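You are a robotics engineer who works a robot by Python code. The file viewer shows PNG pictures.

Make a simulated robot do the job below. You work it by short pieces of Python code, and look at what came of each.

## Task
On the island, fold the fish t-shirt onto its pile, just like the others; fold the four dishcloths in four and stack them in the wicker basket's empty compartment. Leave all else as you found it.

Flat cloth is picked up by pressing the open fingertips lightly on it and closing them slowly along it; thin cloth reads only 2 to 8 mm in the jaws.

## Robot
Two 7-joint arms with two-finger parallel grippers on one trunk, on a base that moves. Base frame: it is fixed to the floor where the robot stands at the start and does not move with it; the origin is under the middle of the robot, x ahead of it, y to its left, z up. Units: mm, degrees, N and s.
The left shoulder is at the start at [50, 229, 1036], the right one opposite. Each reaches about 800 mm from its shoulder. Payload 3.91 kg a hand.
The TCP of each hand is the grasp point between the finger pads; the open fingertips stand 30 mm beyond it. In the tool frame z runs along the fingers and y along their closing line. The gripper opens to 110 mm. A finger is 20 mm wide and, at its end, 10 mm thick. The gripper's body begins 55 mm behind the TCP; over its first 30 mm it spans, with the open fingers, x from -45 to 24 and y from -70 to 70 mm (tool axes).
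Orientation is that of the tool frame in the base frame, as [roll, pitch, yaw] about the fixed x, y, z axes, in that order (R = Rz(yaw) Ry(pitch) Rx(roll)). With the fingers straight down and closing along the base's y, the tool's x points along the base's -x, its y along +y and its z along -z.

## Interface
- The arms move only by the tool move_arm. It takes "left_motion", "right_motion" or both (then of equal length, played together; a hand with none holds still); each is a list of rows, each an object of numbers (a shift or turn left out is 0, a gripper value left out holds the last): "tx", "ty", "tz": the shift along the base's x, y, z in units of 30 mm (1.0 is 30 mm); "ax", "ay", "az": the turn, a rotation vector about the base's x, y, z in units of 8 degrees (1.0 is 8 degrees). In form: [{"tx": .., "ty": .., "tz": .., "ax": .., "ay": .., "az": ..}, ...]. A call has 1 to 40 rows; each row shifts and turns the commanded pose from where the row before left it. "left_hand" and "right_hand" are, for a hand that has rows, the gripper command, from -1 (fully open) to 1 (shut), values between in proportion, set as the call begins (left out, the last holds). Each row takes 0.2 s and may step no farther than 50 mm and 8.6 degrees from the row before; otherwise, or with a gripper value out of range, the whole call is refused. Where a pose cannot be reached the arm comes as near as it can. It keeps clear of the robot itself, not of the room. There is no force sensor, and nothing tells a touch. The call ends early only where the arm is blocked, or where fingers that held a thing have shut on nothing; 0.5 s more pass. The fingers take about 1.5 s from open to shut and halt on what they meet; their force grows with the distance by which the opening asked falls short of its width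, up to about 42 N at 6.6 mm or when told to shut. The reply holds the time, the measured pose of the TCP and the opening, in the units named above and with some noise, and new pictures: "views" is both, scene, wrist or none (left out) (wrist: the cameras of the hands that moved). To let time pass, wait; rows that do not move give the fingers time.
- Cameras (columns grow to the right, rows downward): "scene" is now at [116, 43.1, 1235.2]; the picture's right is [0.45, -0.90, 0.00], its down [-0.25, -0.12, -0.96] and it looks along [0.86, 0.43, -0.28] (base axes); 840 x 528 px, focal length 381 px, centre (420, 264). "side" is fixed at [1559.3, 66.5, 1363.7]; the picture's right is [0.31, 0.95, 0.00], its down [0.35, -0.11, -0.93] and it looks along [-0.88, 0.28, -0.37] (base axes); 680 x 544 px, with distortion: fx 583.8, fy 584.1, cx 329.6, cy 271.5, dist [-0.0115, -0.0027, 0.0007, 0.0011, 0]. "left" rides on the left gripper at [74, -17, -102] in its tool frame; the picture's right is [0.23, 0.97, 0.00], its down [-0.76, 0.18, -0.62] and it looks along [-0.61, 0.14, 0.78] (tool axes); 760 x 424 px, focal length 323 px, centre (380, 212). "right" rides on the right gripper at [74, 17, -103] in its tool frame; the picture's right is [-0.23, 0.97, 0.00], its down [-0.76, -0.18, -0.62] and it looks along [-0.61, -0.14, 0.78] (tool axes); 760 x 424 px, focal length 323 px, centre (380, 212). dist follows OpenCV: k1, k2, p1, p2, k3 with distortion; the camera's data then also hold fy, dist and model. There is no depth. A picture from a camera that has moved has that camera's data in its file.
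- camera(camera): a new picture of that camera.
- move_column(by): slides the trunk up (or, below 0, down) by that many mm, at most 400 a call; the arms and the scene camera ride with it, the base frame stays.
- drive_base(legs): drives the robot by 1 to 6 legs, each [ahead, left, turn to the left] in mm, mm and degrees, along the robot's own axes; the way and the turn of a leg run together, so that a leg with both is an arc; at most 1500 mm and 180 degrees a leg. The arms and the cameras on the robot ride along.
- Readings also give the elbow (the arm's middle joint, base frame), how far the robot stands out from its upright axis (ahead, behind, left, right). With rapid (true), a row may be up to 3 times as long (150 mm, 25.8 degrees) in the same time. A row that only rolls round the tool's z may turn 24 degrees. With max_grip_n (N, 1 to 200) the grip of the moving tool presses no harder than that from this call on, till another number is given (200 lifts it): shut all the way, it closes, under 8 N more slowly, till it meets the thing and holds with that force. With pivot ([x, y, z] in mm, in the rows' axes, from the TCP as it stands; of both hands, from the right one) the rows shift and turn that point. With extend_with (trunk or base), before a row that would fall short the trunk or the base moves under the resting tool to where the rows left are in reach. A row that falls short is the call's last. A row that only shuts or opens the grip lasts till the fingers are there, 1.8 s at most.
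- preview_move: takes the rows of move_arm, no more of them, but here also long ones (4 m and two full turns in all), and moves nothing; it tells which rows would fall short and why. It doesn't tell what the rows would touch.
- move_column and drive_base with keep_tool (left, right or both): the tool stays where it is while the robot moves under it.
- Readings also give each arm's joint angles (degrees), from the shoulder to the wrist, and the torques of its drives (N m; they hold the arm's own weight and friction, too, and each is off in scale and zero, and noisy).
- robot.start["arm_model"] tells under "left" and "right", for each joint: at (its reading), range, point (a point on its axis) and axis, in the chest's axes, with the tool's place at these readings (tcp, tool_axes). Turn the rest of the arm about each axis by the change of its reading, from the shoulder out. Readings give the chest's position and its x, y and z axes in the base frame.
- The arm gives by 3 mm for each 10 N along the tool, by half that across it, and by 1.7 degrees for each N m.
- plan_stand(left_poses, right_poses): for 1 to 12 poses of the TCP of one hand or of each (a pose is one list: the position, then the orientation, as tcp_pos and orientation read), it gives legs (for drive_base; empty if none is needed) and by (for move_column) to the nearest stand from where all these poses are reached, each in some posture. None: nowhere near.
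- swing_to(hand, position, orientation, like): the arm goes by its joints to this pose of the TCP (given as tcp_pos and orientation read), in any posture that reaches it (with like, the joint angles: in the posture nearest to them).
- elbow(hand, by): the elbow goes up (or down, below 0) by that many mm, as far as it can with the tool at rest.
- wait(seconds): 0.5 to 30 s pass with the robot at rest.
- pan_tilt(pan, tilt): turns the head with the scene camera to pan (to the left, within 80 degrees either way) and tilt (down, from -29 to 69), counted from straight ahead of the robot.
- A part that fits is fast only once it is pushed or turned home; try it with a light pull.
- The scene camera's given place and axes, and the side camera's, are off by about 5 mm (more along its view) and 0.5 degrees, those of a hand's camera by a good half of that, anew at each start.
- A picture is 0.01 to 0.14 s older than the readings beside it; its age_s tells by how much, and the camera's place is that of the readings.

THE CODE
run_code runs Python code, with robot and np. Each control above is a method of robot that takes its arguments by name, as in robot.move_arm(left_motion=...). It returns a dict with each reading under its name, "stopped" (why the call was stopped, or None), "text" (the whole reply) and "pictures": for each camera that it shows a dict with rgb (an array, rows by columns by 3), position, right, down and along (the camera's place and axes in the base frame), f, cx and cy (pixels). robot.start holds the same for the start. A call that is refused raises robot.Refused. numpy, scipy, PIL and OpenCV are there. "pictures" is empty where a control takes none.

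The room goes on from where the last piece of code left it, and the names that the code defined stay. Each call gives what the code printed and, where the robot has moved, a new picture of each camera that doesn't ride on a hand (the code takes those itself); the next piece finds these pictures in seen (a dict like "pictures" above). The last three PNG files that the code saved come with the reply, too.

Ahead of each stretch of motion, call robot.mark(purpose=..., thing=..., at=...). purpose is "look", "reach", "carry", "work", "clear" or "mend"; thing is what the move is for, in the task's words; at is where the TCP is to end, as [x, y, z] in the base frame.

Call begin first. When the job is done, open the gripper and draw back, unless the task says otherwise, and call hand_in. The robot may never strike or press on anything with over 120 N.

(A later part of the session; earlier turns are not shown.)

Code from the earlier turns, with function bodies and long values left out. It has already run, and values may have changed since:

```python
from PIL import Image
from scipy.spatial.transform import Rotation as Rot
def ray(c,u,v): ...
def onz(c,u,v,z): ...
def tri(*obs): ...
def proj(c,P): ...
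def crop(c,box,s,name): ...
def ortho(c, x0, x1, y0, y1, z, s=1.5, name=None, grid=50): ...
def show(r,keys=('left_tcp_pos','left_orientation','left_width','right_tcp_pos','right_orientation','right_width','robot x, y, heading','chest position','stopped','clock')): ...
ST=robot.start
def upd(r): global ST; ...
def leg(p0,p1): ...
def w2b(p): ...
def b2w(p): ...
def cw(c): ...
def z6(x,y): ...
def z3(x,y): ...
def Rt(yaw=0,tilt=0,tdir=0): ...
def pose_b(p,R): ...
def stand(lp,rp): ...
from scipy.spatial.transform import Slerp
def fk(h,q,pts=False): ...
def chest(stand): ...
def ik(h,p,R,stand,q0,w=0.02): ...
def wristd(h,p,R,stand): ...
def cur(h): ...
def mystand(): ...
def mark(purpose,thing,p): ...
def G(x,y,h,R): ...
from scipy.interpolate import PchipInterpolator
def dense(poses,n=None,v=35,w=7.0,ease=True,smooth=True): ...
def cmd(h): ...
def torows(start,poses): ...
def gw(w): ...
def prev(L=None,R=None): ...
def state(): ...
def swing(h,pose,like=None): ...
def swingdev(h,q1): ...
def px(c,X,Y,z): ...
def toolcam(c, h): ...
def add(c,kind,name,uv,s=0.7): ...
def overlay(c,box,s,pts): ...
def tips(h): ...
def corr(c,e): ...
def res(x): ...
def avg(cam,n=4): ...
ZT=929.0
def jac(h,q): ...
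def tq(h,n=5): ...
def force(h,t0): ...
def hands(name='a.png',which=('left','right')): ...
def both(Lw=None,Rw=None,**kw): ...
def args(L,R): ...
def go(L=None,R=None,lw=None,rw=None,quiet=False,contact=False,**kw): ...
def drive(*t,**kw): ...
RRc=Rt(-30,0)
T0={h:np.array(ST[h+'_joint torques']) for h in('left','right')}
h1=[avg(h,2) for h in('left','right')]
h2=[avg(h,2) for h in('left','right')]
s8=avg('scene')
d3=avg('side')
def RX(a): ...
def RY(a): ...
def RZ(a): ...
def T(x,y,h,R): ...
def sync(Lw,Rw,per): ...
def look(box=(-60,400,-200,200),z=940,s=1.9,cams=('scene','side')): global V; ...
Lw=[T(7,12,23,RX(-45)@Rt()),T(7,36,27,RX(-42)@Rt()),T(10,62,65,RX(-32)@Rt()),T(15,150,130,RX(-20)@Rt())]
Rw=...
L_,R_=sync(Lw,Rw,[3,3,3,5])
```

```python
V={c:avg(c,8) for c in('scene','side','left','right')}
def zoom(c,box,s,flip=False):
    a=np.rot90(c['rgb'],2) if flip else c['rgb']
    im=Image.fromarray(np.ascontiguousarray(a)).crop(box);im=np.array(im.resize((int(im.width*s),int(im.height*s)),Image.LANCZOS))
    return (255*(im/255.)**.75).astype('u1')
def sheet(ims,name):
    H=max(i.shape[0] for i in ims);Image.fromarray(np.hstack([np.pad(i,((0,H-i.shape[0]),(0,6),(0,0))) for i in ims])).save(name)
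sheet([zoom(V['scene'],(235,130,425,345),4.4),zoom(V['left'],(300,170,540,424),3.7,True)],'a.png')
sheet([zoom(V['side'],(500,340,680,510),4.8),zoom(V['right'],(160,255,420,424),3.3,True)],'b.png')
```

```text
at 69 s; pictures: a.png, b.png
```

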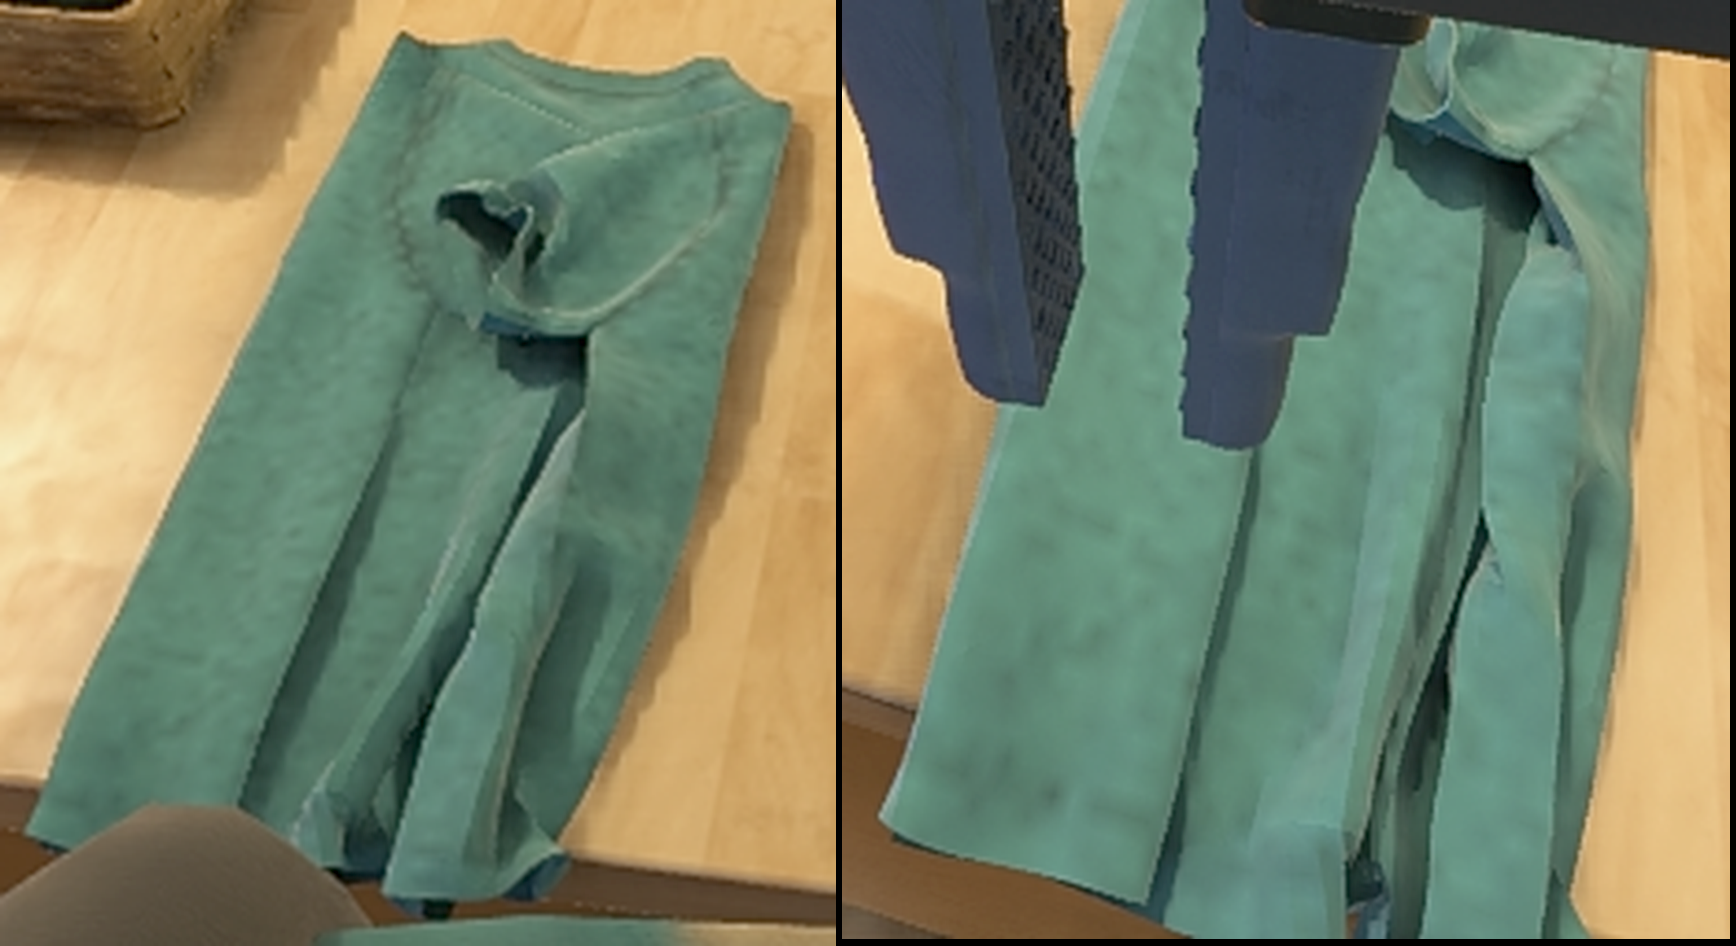

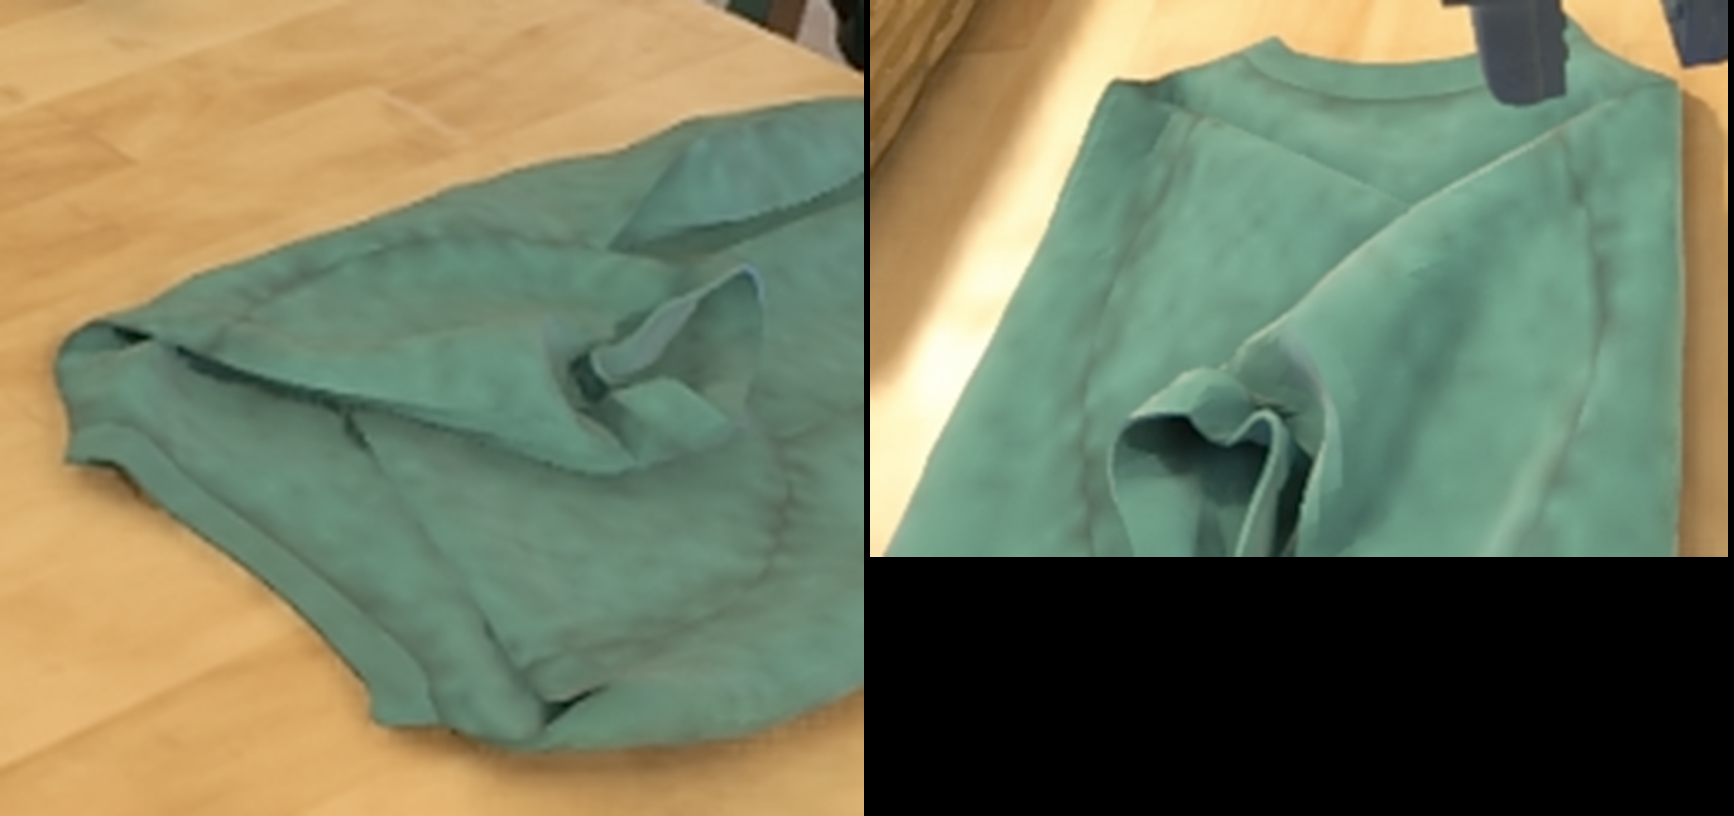

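```python
def zp(box,s,x,y,flip=False):
    u,v=box[0]+x/s-.5,box[1]+y/s-.5
    return (759-u,423-v) if flip else (u,v)
Sx=lambda x,y:(V['scene'],*zp((235,130),4.4,x,y))
Lx=lambda x,y:(V['left'],*zp((300,170),3.7,x-842,y,True))
Dx=lambda x,y:(V['side'],*zp((500,340),4.8,x,y))
Rx=lambda x,y:(V['right'],*zp((160,255),3.3,x-870,y,True))
print('cuff low',tri(Sx(492,290),Dx(748,268)))
print('cuff tip',tri(Sx(437,205),Dx(727,420),Rx(1113,445)))
print('cuff mid',tri(Sx(527,210),Dx(595,352),Rx(1277,418)))
print('z fold',tri(Sx(548,165),Dx(630,462),Rx(1230,360)))
print('underarm',tri(Sx(590,332),Lx(1530,160)))
print('flap1 corner',tri(Sx(27,835),Lx(881,820)))
print('body ridge',tri(Sx(325,790),Lx(1345,828)))
print('flap2 ridge top',tri(Sx(580,420),Lx(1575,255),Dx(690,120)))
print('shoulder L',tri(Sx(402,35),Rx(1112,85)),'shoulder R',tri(Sx(790,105),Rx(1677,85)))
print('collar',tri(Sx(505,42),Rx(1277,38),Dx(372,720)))
```

```text
cuff low (array([185.5,  68.7, 966.6]), [1.5, 1.5])
cuff tip (array([233.8, 101. , 957.8]), [0.6, 0.8, 0.6])
cuff mid (array([237.4,  67.5, 957. ]), [1.3, 0.3, 1.2])
z fold (array([257.9,  81.5, 950.2]), [15.8, 11.2, 5.4])
underarm (array([173.6,  30.8, 962.4]), [1.3, 1.3])
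flap1 corner (array([-28.5, 148.2, 954.5]), [0.4, 0.4])
body ridge (array([ -7.8,  66.2, 963.5]), [0.6, 0.6])
flap2 ridge top (array([135.9,  22.2, 969.2]), [4.6, 2.7, 3.0])
shoulder L (array([331.3, 143. , 955.1]), [0.6, 0.6]) shoulder R (array([321.4, -16.7, 946.8]), [1.3, 1.3])
collar (array([363.1, 111.6, 932. ]), [1.0, 1.1, 0.2])
at 69 s; pictures: none, as the robot has not moved
```

```python
Ra=RX(5)@Rt(0,0);Rb=RX(3.3)@Rt(0,0)
print(Ra[:,1])
mark('mend','fish t-shirt',T(222,23,16,Ra)[0])
L_,R_=sync([T(18,40,80,Rt()),T(18,21,35,Rt()),T(18,21,12,Rt())],[T(226,18,75,Ra),T(222,23,38,Ra),T(222,23,15,Ra)],[4,3,3])
T0={h:np.array(ST[h+'_joint torques']) for h in('left','right')}
prev(L_,R_);go(L_,R_,lw=21,rw=44);look()
```

```text
[0.         0.9961947  0.08715574]
PREVIEW every row is in reach
t 71.6 stand [-308.  -119.8   25.  1235.3]
 left: tcp [ 18.9  21.5 971.5] tip [ 19.   21.4 941.5] z [ 0.   -0.01 -1.  ] y [ 0.    1.   -0.01] w 21.2 q [  86.   14. -100.  107.   83.  -80.   68.] tq [11.74, -0.31, 5.99, 1.0, 0.1, -0.03, 0.03]
 right: tcp [221.7  20.7 973.9] tip [221.8  23.2 944. ] z [ 0.    0.08 -1.  ] y [-0.    1.    0.08] w 43.7 q [  96.   22. -113.   77.  -78.   66. -103.] tq [14.17, -0.39, 5.21, -1.74, -0.15, -0.23, -0.03]
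at 72 s; pictures: scene, side, b.png, a.png
```

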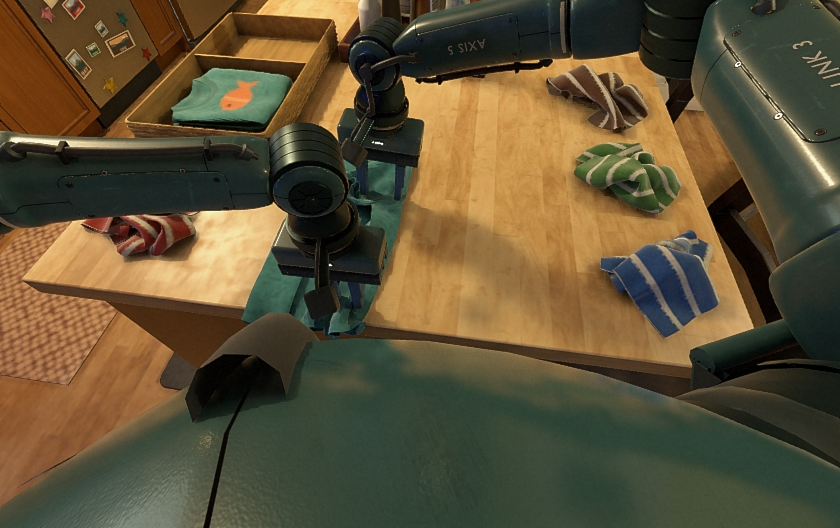

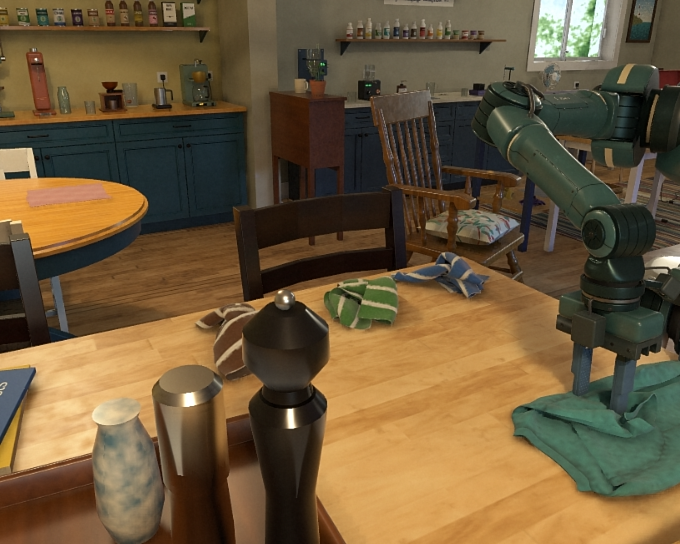

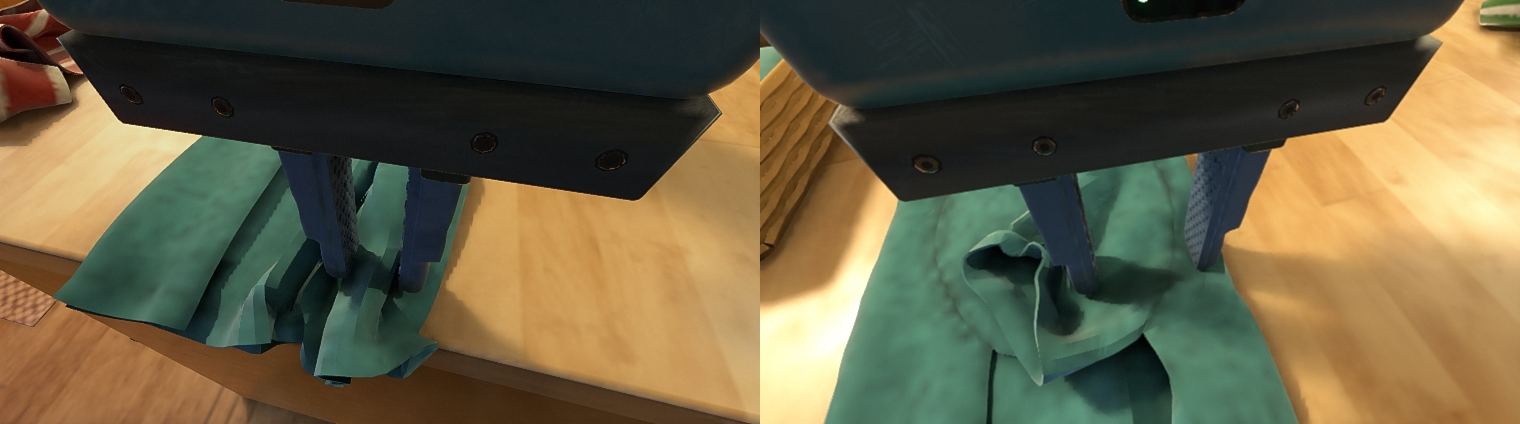

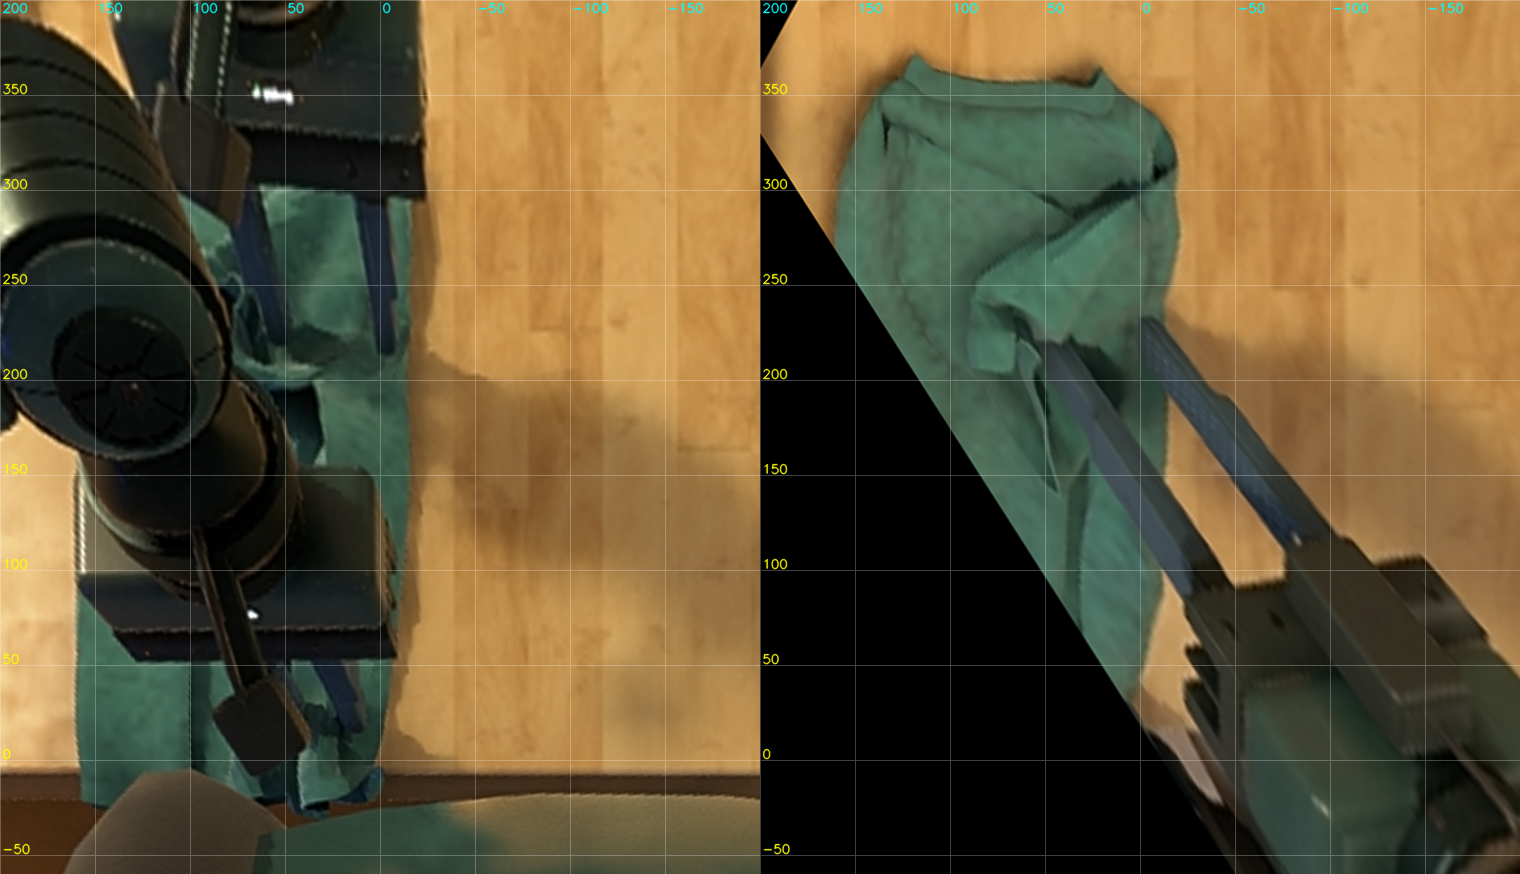

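```python
mark('mend','fish t-shirt',T(222,53,14,Rb)[0])
L_,R_=sync([T(18,37,10,Rt())],[T(222,53,14,Rb)],4)
go(L_,R_,lw=86,rw=106);look()
```

```text
t 72.8 stand [-308.  -119.7   25.  1235.3]
 left: tcp [ 19.1  37.7 969.5] tip [ 19.2  37.5 939.5] z [ 0.01 -0.01 -1.  ] y [ 0.    1.   -0.01] w 85.5 q [  86.   17. -100.  108.   83.  -80.   67.] tq [11.23, -0.06, 5.6, 0.46, 0.07, -0.12, 0.03]
 right: tcp [221.3  51.6 972.4] tip [221.4  53.2 942.4] z [ 0.    0.06 -1.  ] y [-0.    1.    0.06] w 106.5 q [  94.   15. -112.   69.  -77.   69. -104.] tq [14.76, 0.07, 5.11, -1.93, -0.19, -0.24, -0.04]
at 73 s; pictures: scene, side, b.png, a.png
```

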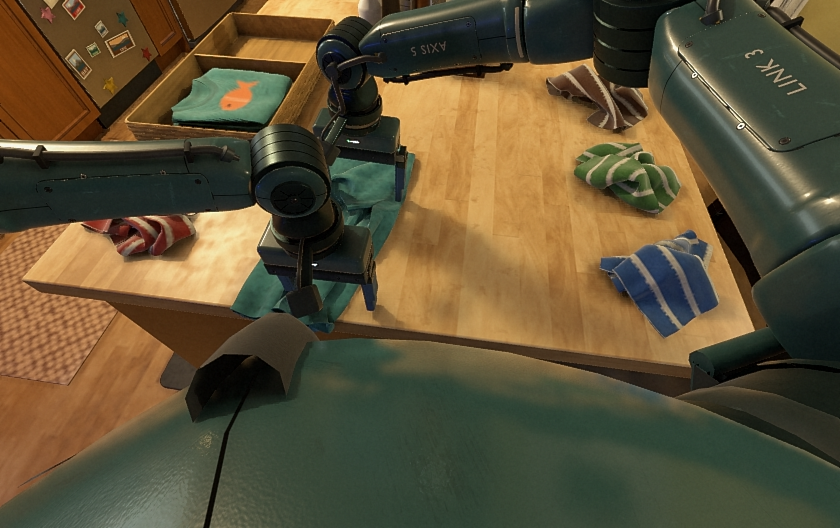

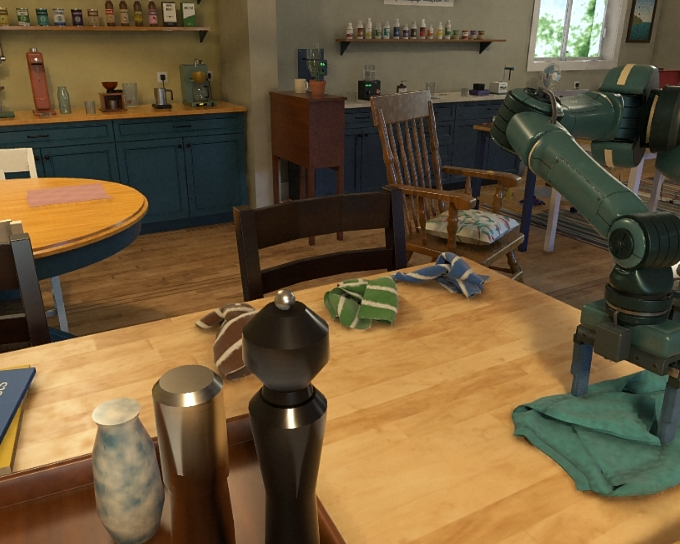

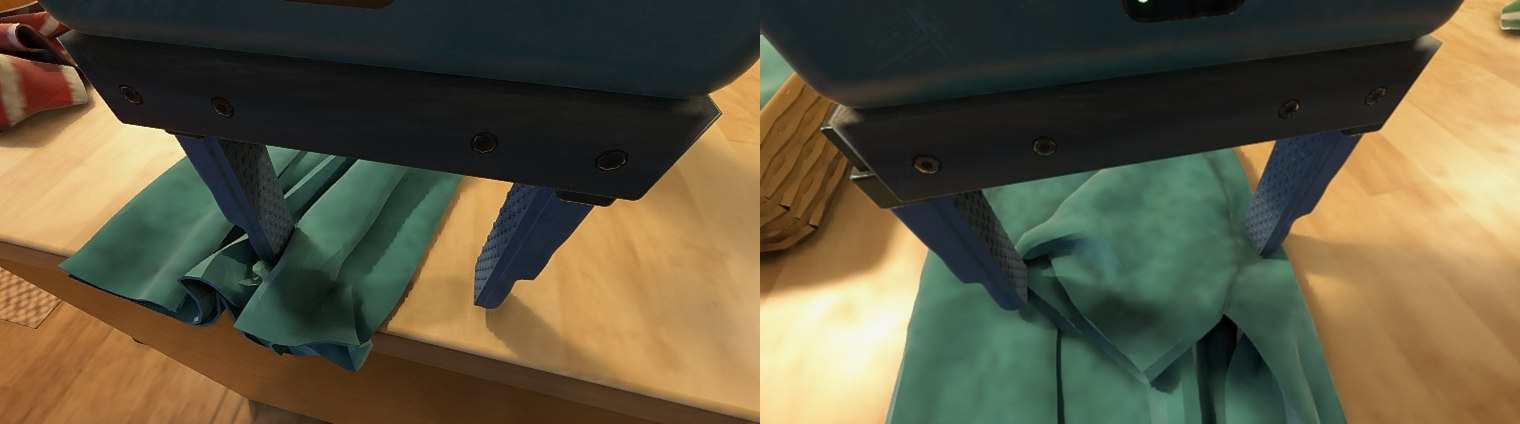

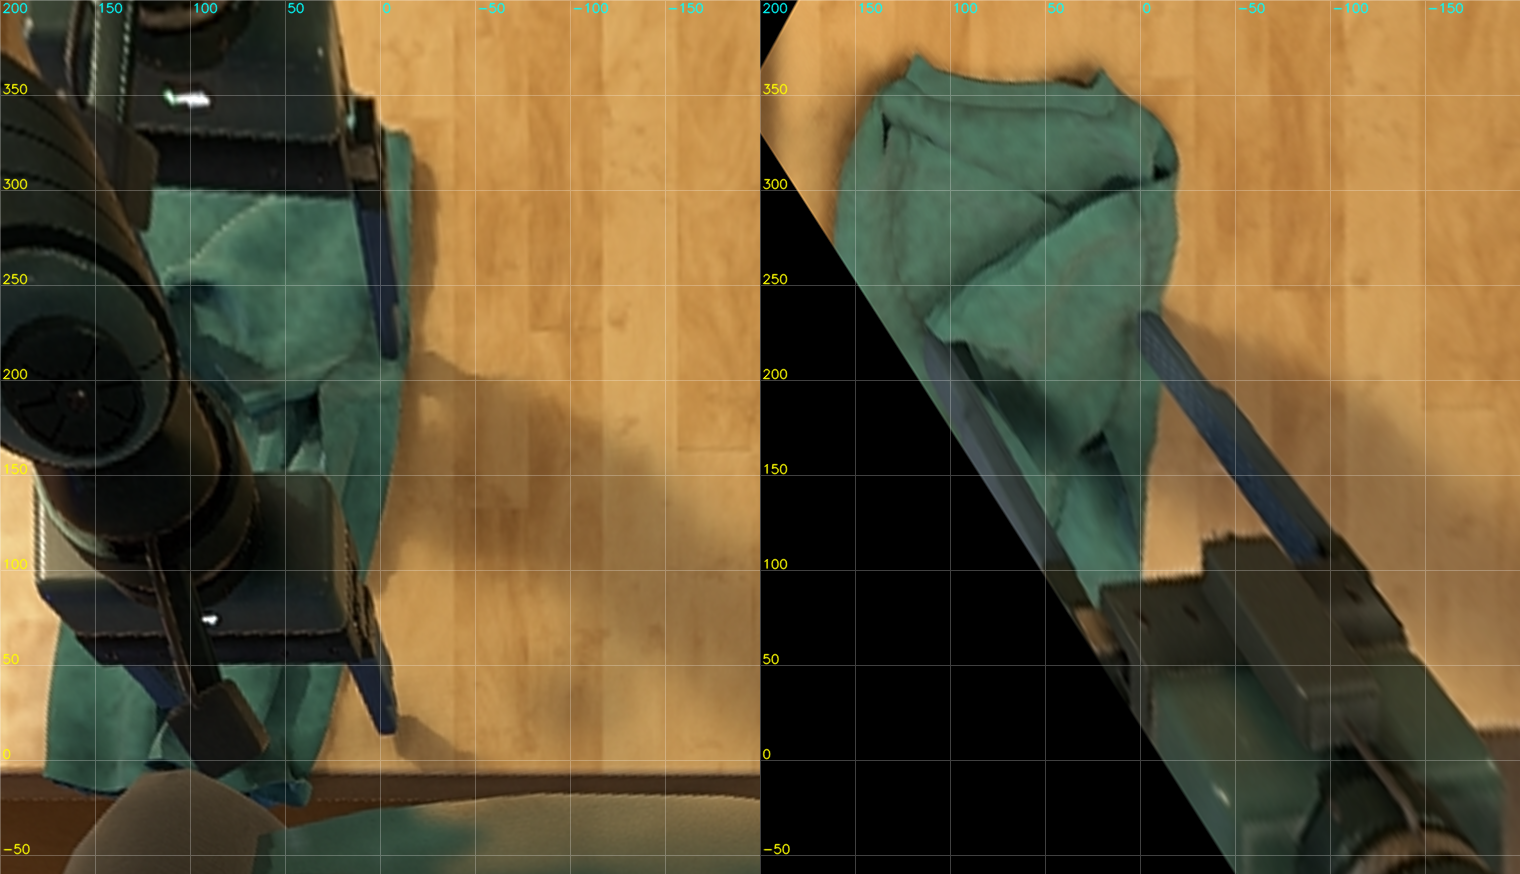

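```python
mark('mend','fish t-shirt',T(22,88,6,Rt())[0])
L_,R_=sync([T(18,42,40,Rt()),T(22,88,55,Rt())],[T(224,50,50,Rb),T(285,0,95,RX(12)@Rt(20,8))],[3,4])
go(L_,R_,lw=86,quiet=True);go(lw=70,quiet=True);look()
ortho(V['left'],-60,160,-40,220,944,4,'c.png',20)
```

```text
at 76 s; pictures: scene, side, b.png, a.png, c.png
```

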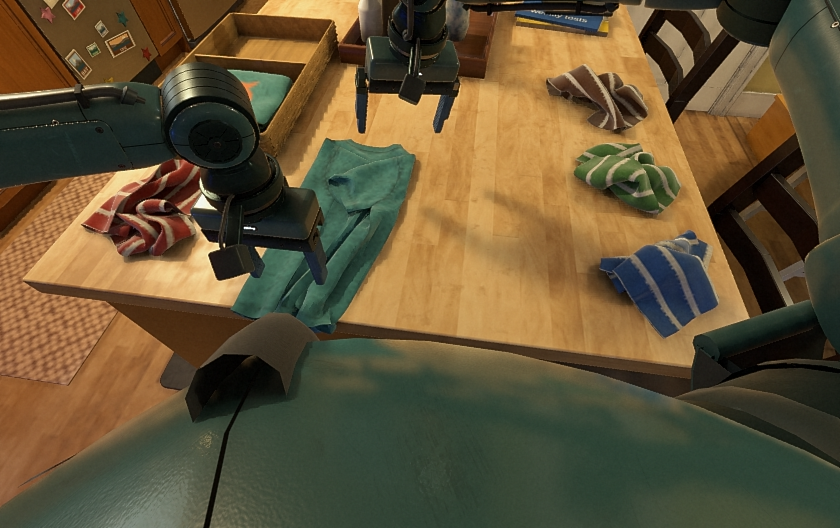

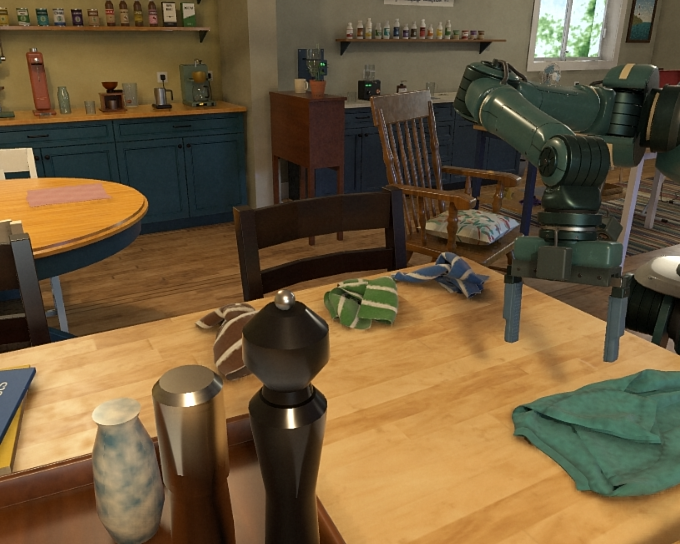

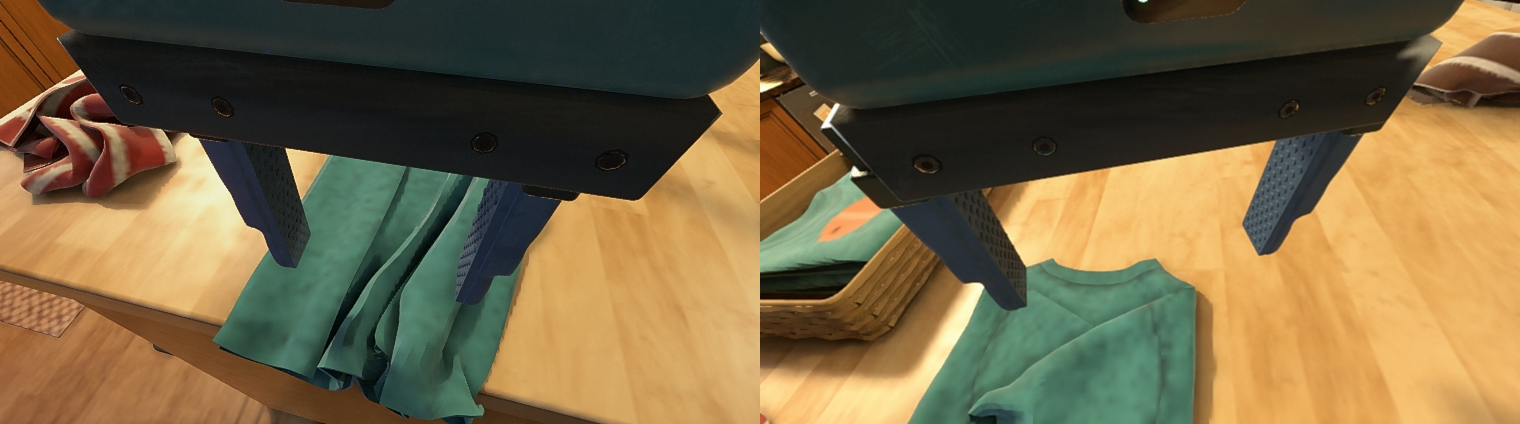

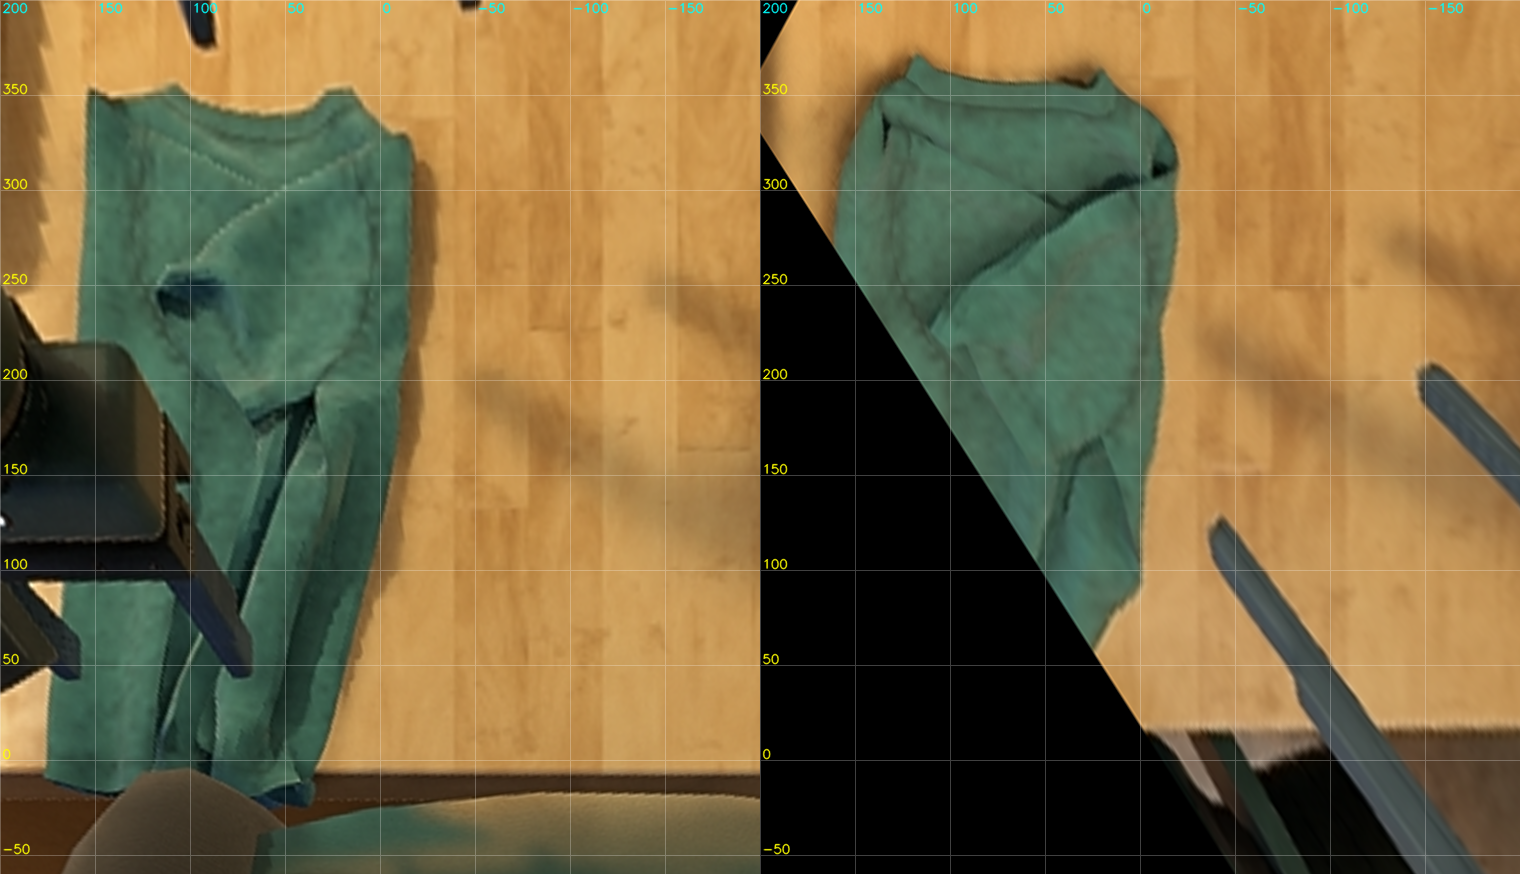

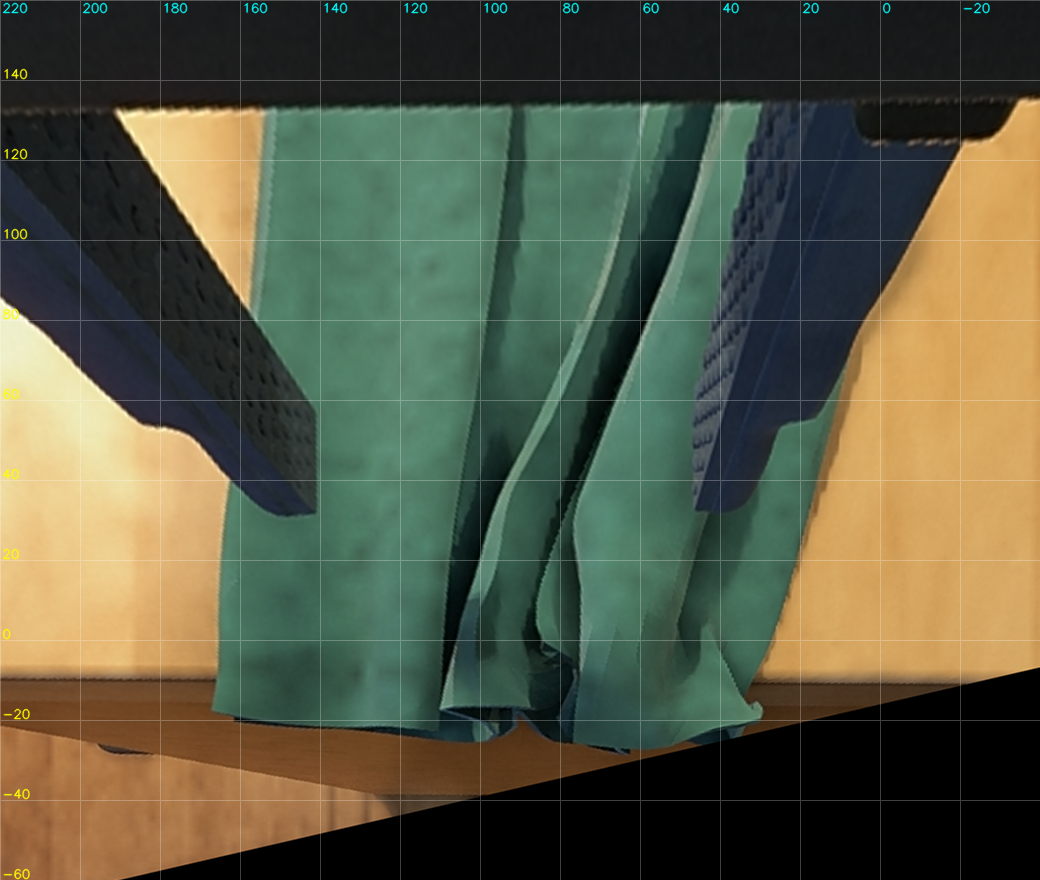

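```python
mark('mend','fish t-shirt',T(20,56,6,Rt())[0])
L_,_=sync([T(20,82,25,Rt()),T(20,82,12,Rt())],None,[2,2]);go(L_,quiet=True)
t0=np.array(ST['left_joint torques'])
go([T(20,82,6,Rt())],contact=True);print(force('left',t0).round(1))
if cur('left')[0][2]-cmd('left')[0][2]<1.5:
    go([T(20,82,3.5,Rt())],contact=True);print(force('left',t0).round(1))
hh=cmd('left')[0][2]-30-ZT
L_,_=sync([T(20,56,hh,Rt())],None,4);go(L_,lw=104);print(force('left',t0).round(1))
look()
```

```text
left off by [0.4 0.1 2.1]
t 77.8 stand [-308.2 -119.8   25.  1236.4]
 left: tcp [ 20.4  82.1 967.1] tip [ 20.6  81.9 937.1] z [ 0.01 -0.   -1.  ] y [ 0.  1. -0.] w 70.1 q [  86.   24. -100.  109.   82.  -80.   60.] tq [11.1, -0.5, 5.24, 1.01, 0.02, 0.01, 0.04]
 right: tcp [ 279.9   -5.7 1053. ] tip [2.8420e+02 4.0000e-01 1.0239e+03] z [ 0.14  0.2  -0.97] y [-0.34  0.93  0.14] w 106.3 q [ 102.   30. -109.   80.  -82.   66. -126.] tq [14.68, -0.23, 6.0, -1.59, -0.18, -0.27, -0.05]
[-0.   0.3  2.6]
   left off by [0.3 1.2 1.6]
t 78.9 stand [-308.1 -119.9   25.  1236. ]
 left: tcp [ 20.3  57.2 966.6] tip [ 20.5  57.2 936.6] z [ 0.01  0.   -1.  ] y [0. 1. 0.] w 104.2 q [  86.   20. -101.  108.   83.  -79.   64.] tq [11.13, -0.71, 5.3, 0.87, 0.12, 0.28, 0.03]
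 right: tcp [ 279.9   -5.8 1052.7] tip [2.8420e+02 3.0000e-01 1.0236e+03] z [ 0.14  0.2  -0.97] y [-0.34  0.93  0.14] w 106.3 q [ 102.   30. -109.   80.  -82.   66. -126.] tq [15.29, -0.02, 6.01, -1.71, -0.13, -0.21, -0.02]
[-0.2  1.5  3.2]
at 79 s; pictures: scene, side, b.png, a.png
```

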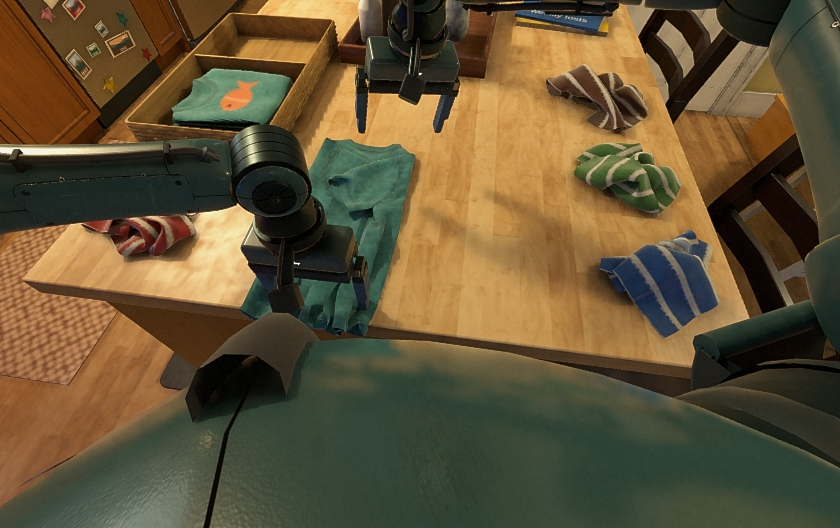

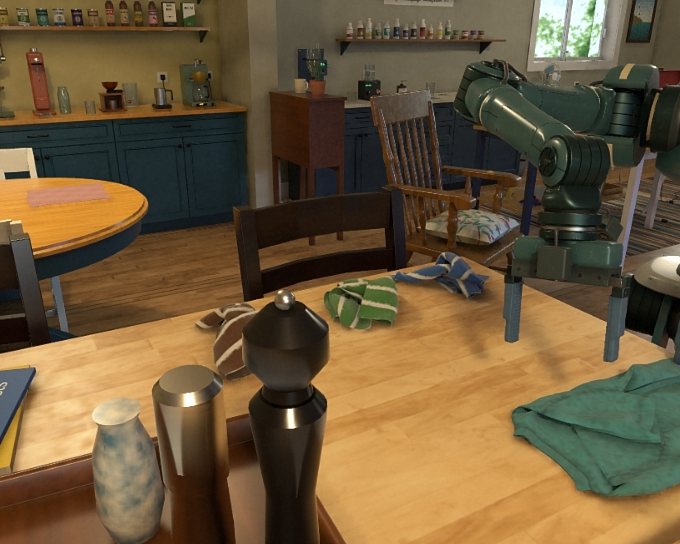

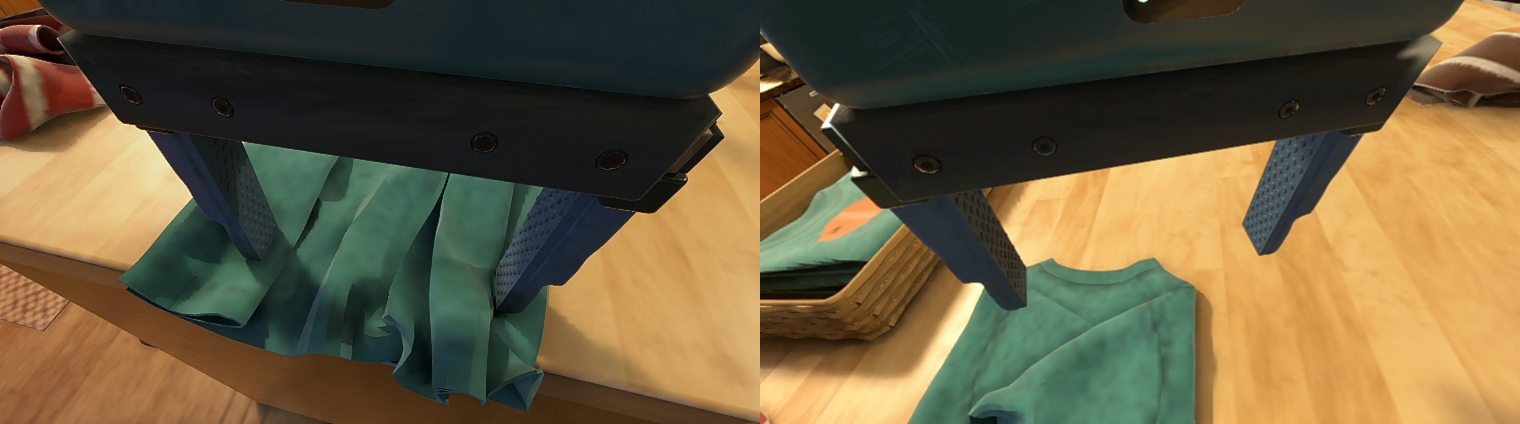

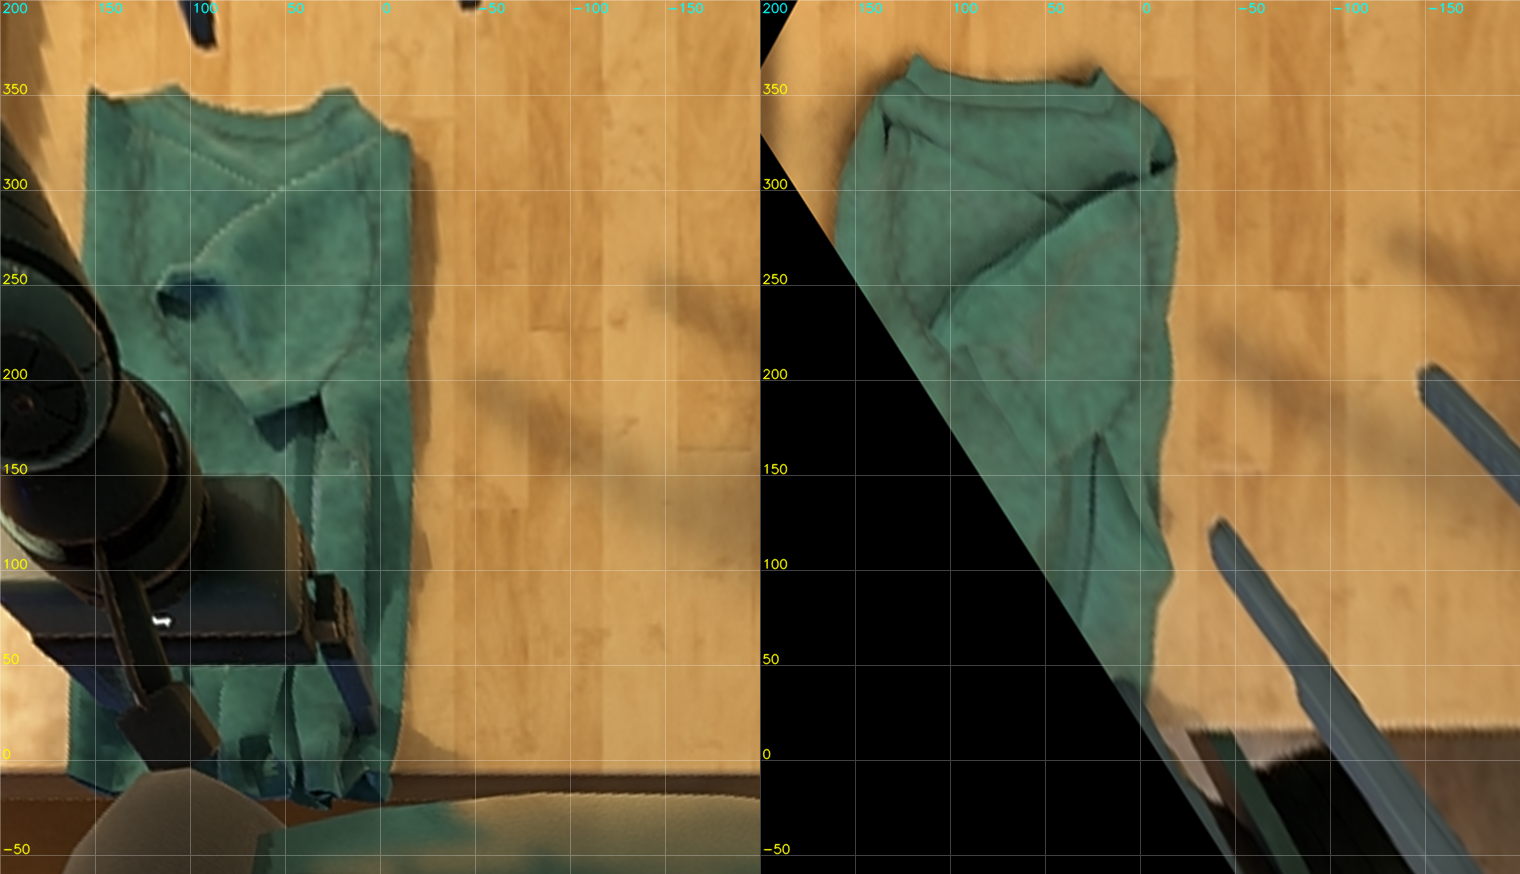

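```python
mark('clear','fish t-shirt',T(20,150,120,Rt())[0])
L_,_=sync([T(20,57,35,Rt()),T(10,190,120,RX(-10)@Rt(40))],None,[2,6]);go(L_,lw=104,quiet=True)
mark('reach','fish t-shirt',(320,130,960))
drive((-305,68,0));r=upd(robot.pan_tilt(pan=0,tilt=55));state()
look()
sheet([zoom(V['scene'],(320,130,520,345),4.4),zoom(V['side'],(500,340,680,510),4.8)],'c.png')
```

```text
stand (np.float64(-310.3), np.float64(67.5), -0.2, np.float64(1240.5)) None None
 left: tcp [ 111.5  219.6 1079.2] tip [ 109.4  214.8 1049.7] z [-0.07 -0.16 -0.98] y [-0.26  0.96 -0.14] w 104.2 q [ 93.  46. -89. 109. 101. -86.  77.] tq [11.35, -0.34, 6.26, -0.02, 0.2, 0.11, 0.01]
 right: tcp [ 270.6  -77.3 1052.9] tip [ 277.   -73.6 1023.8] z [ 0.22  0.12 -0.97] y [0.09 0.99 0.14] w 106.3 q [ 101.   30. -109.   80.  -82.   66. -126.] tq [14.94, 0.06, 5.94, -1.72, -0.15, -0.25, -0.05]
at 85 s; pictures: scene, side, b.png, a.png, c.png
```

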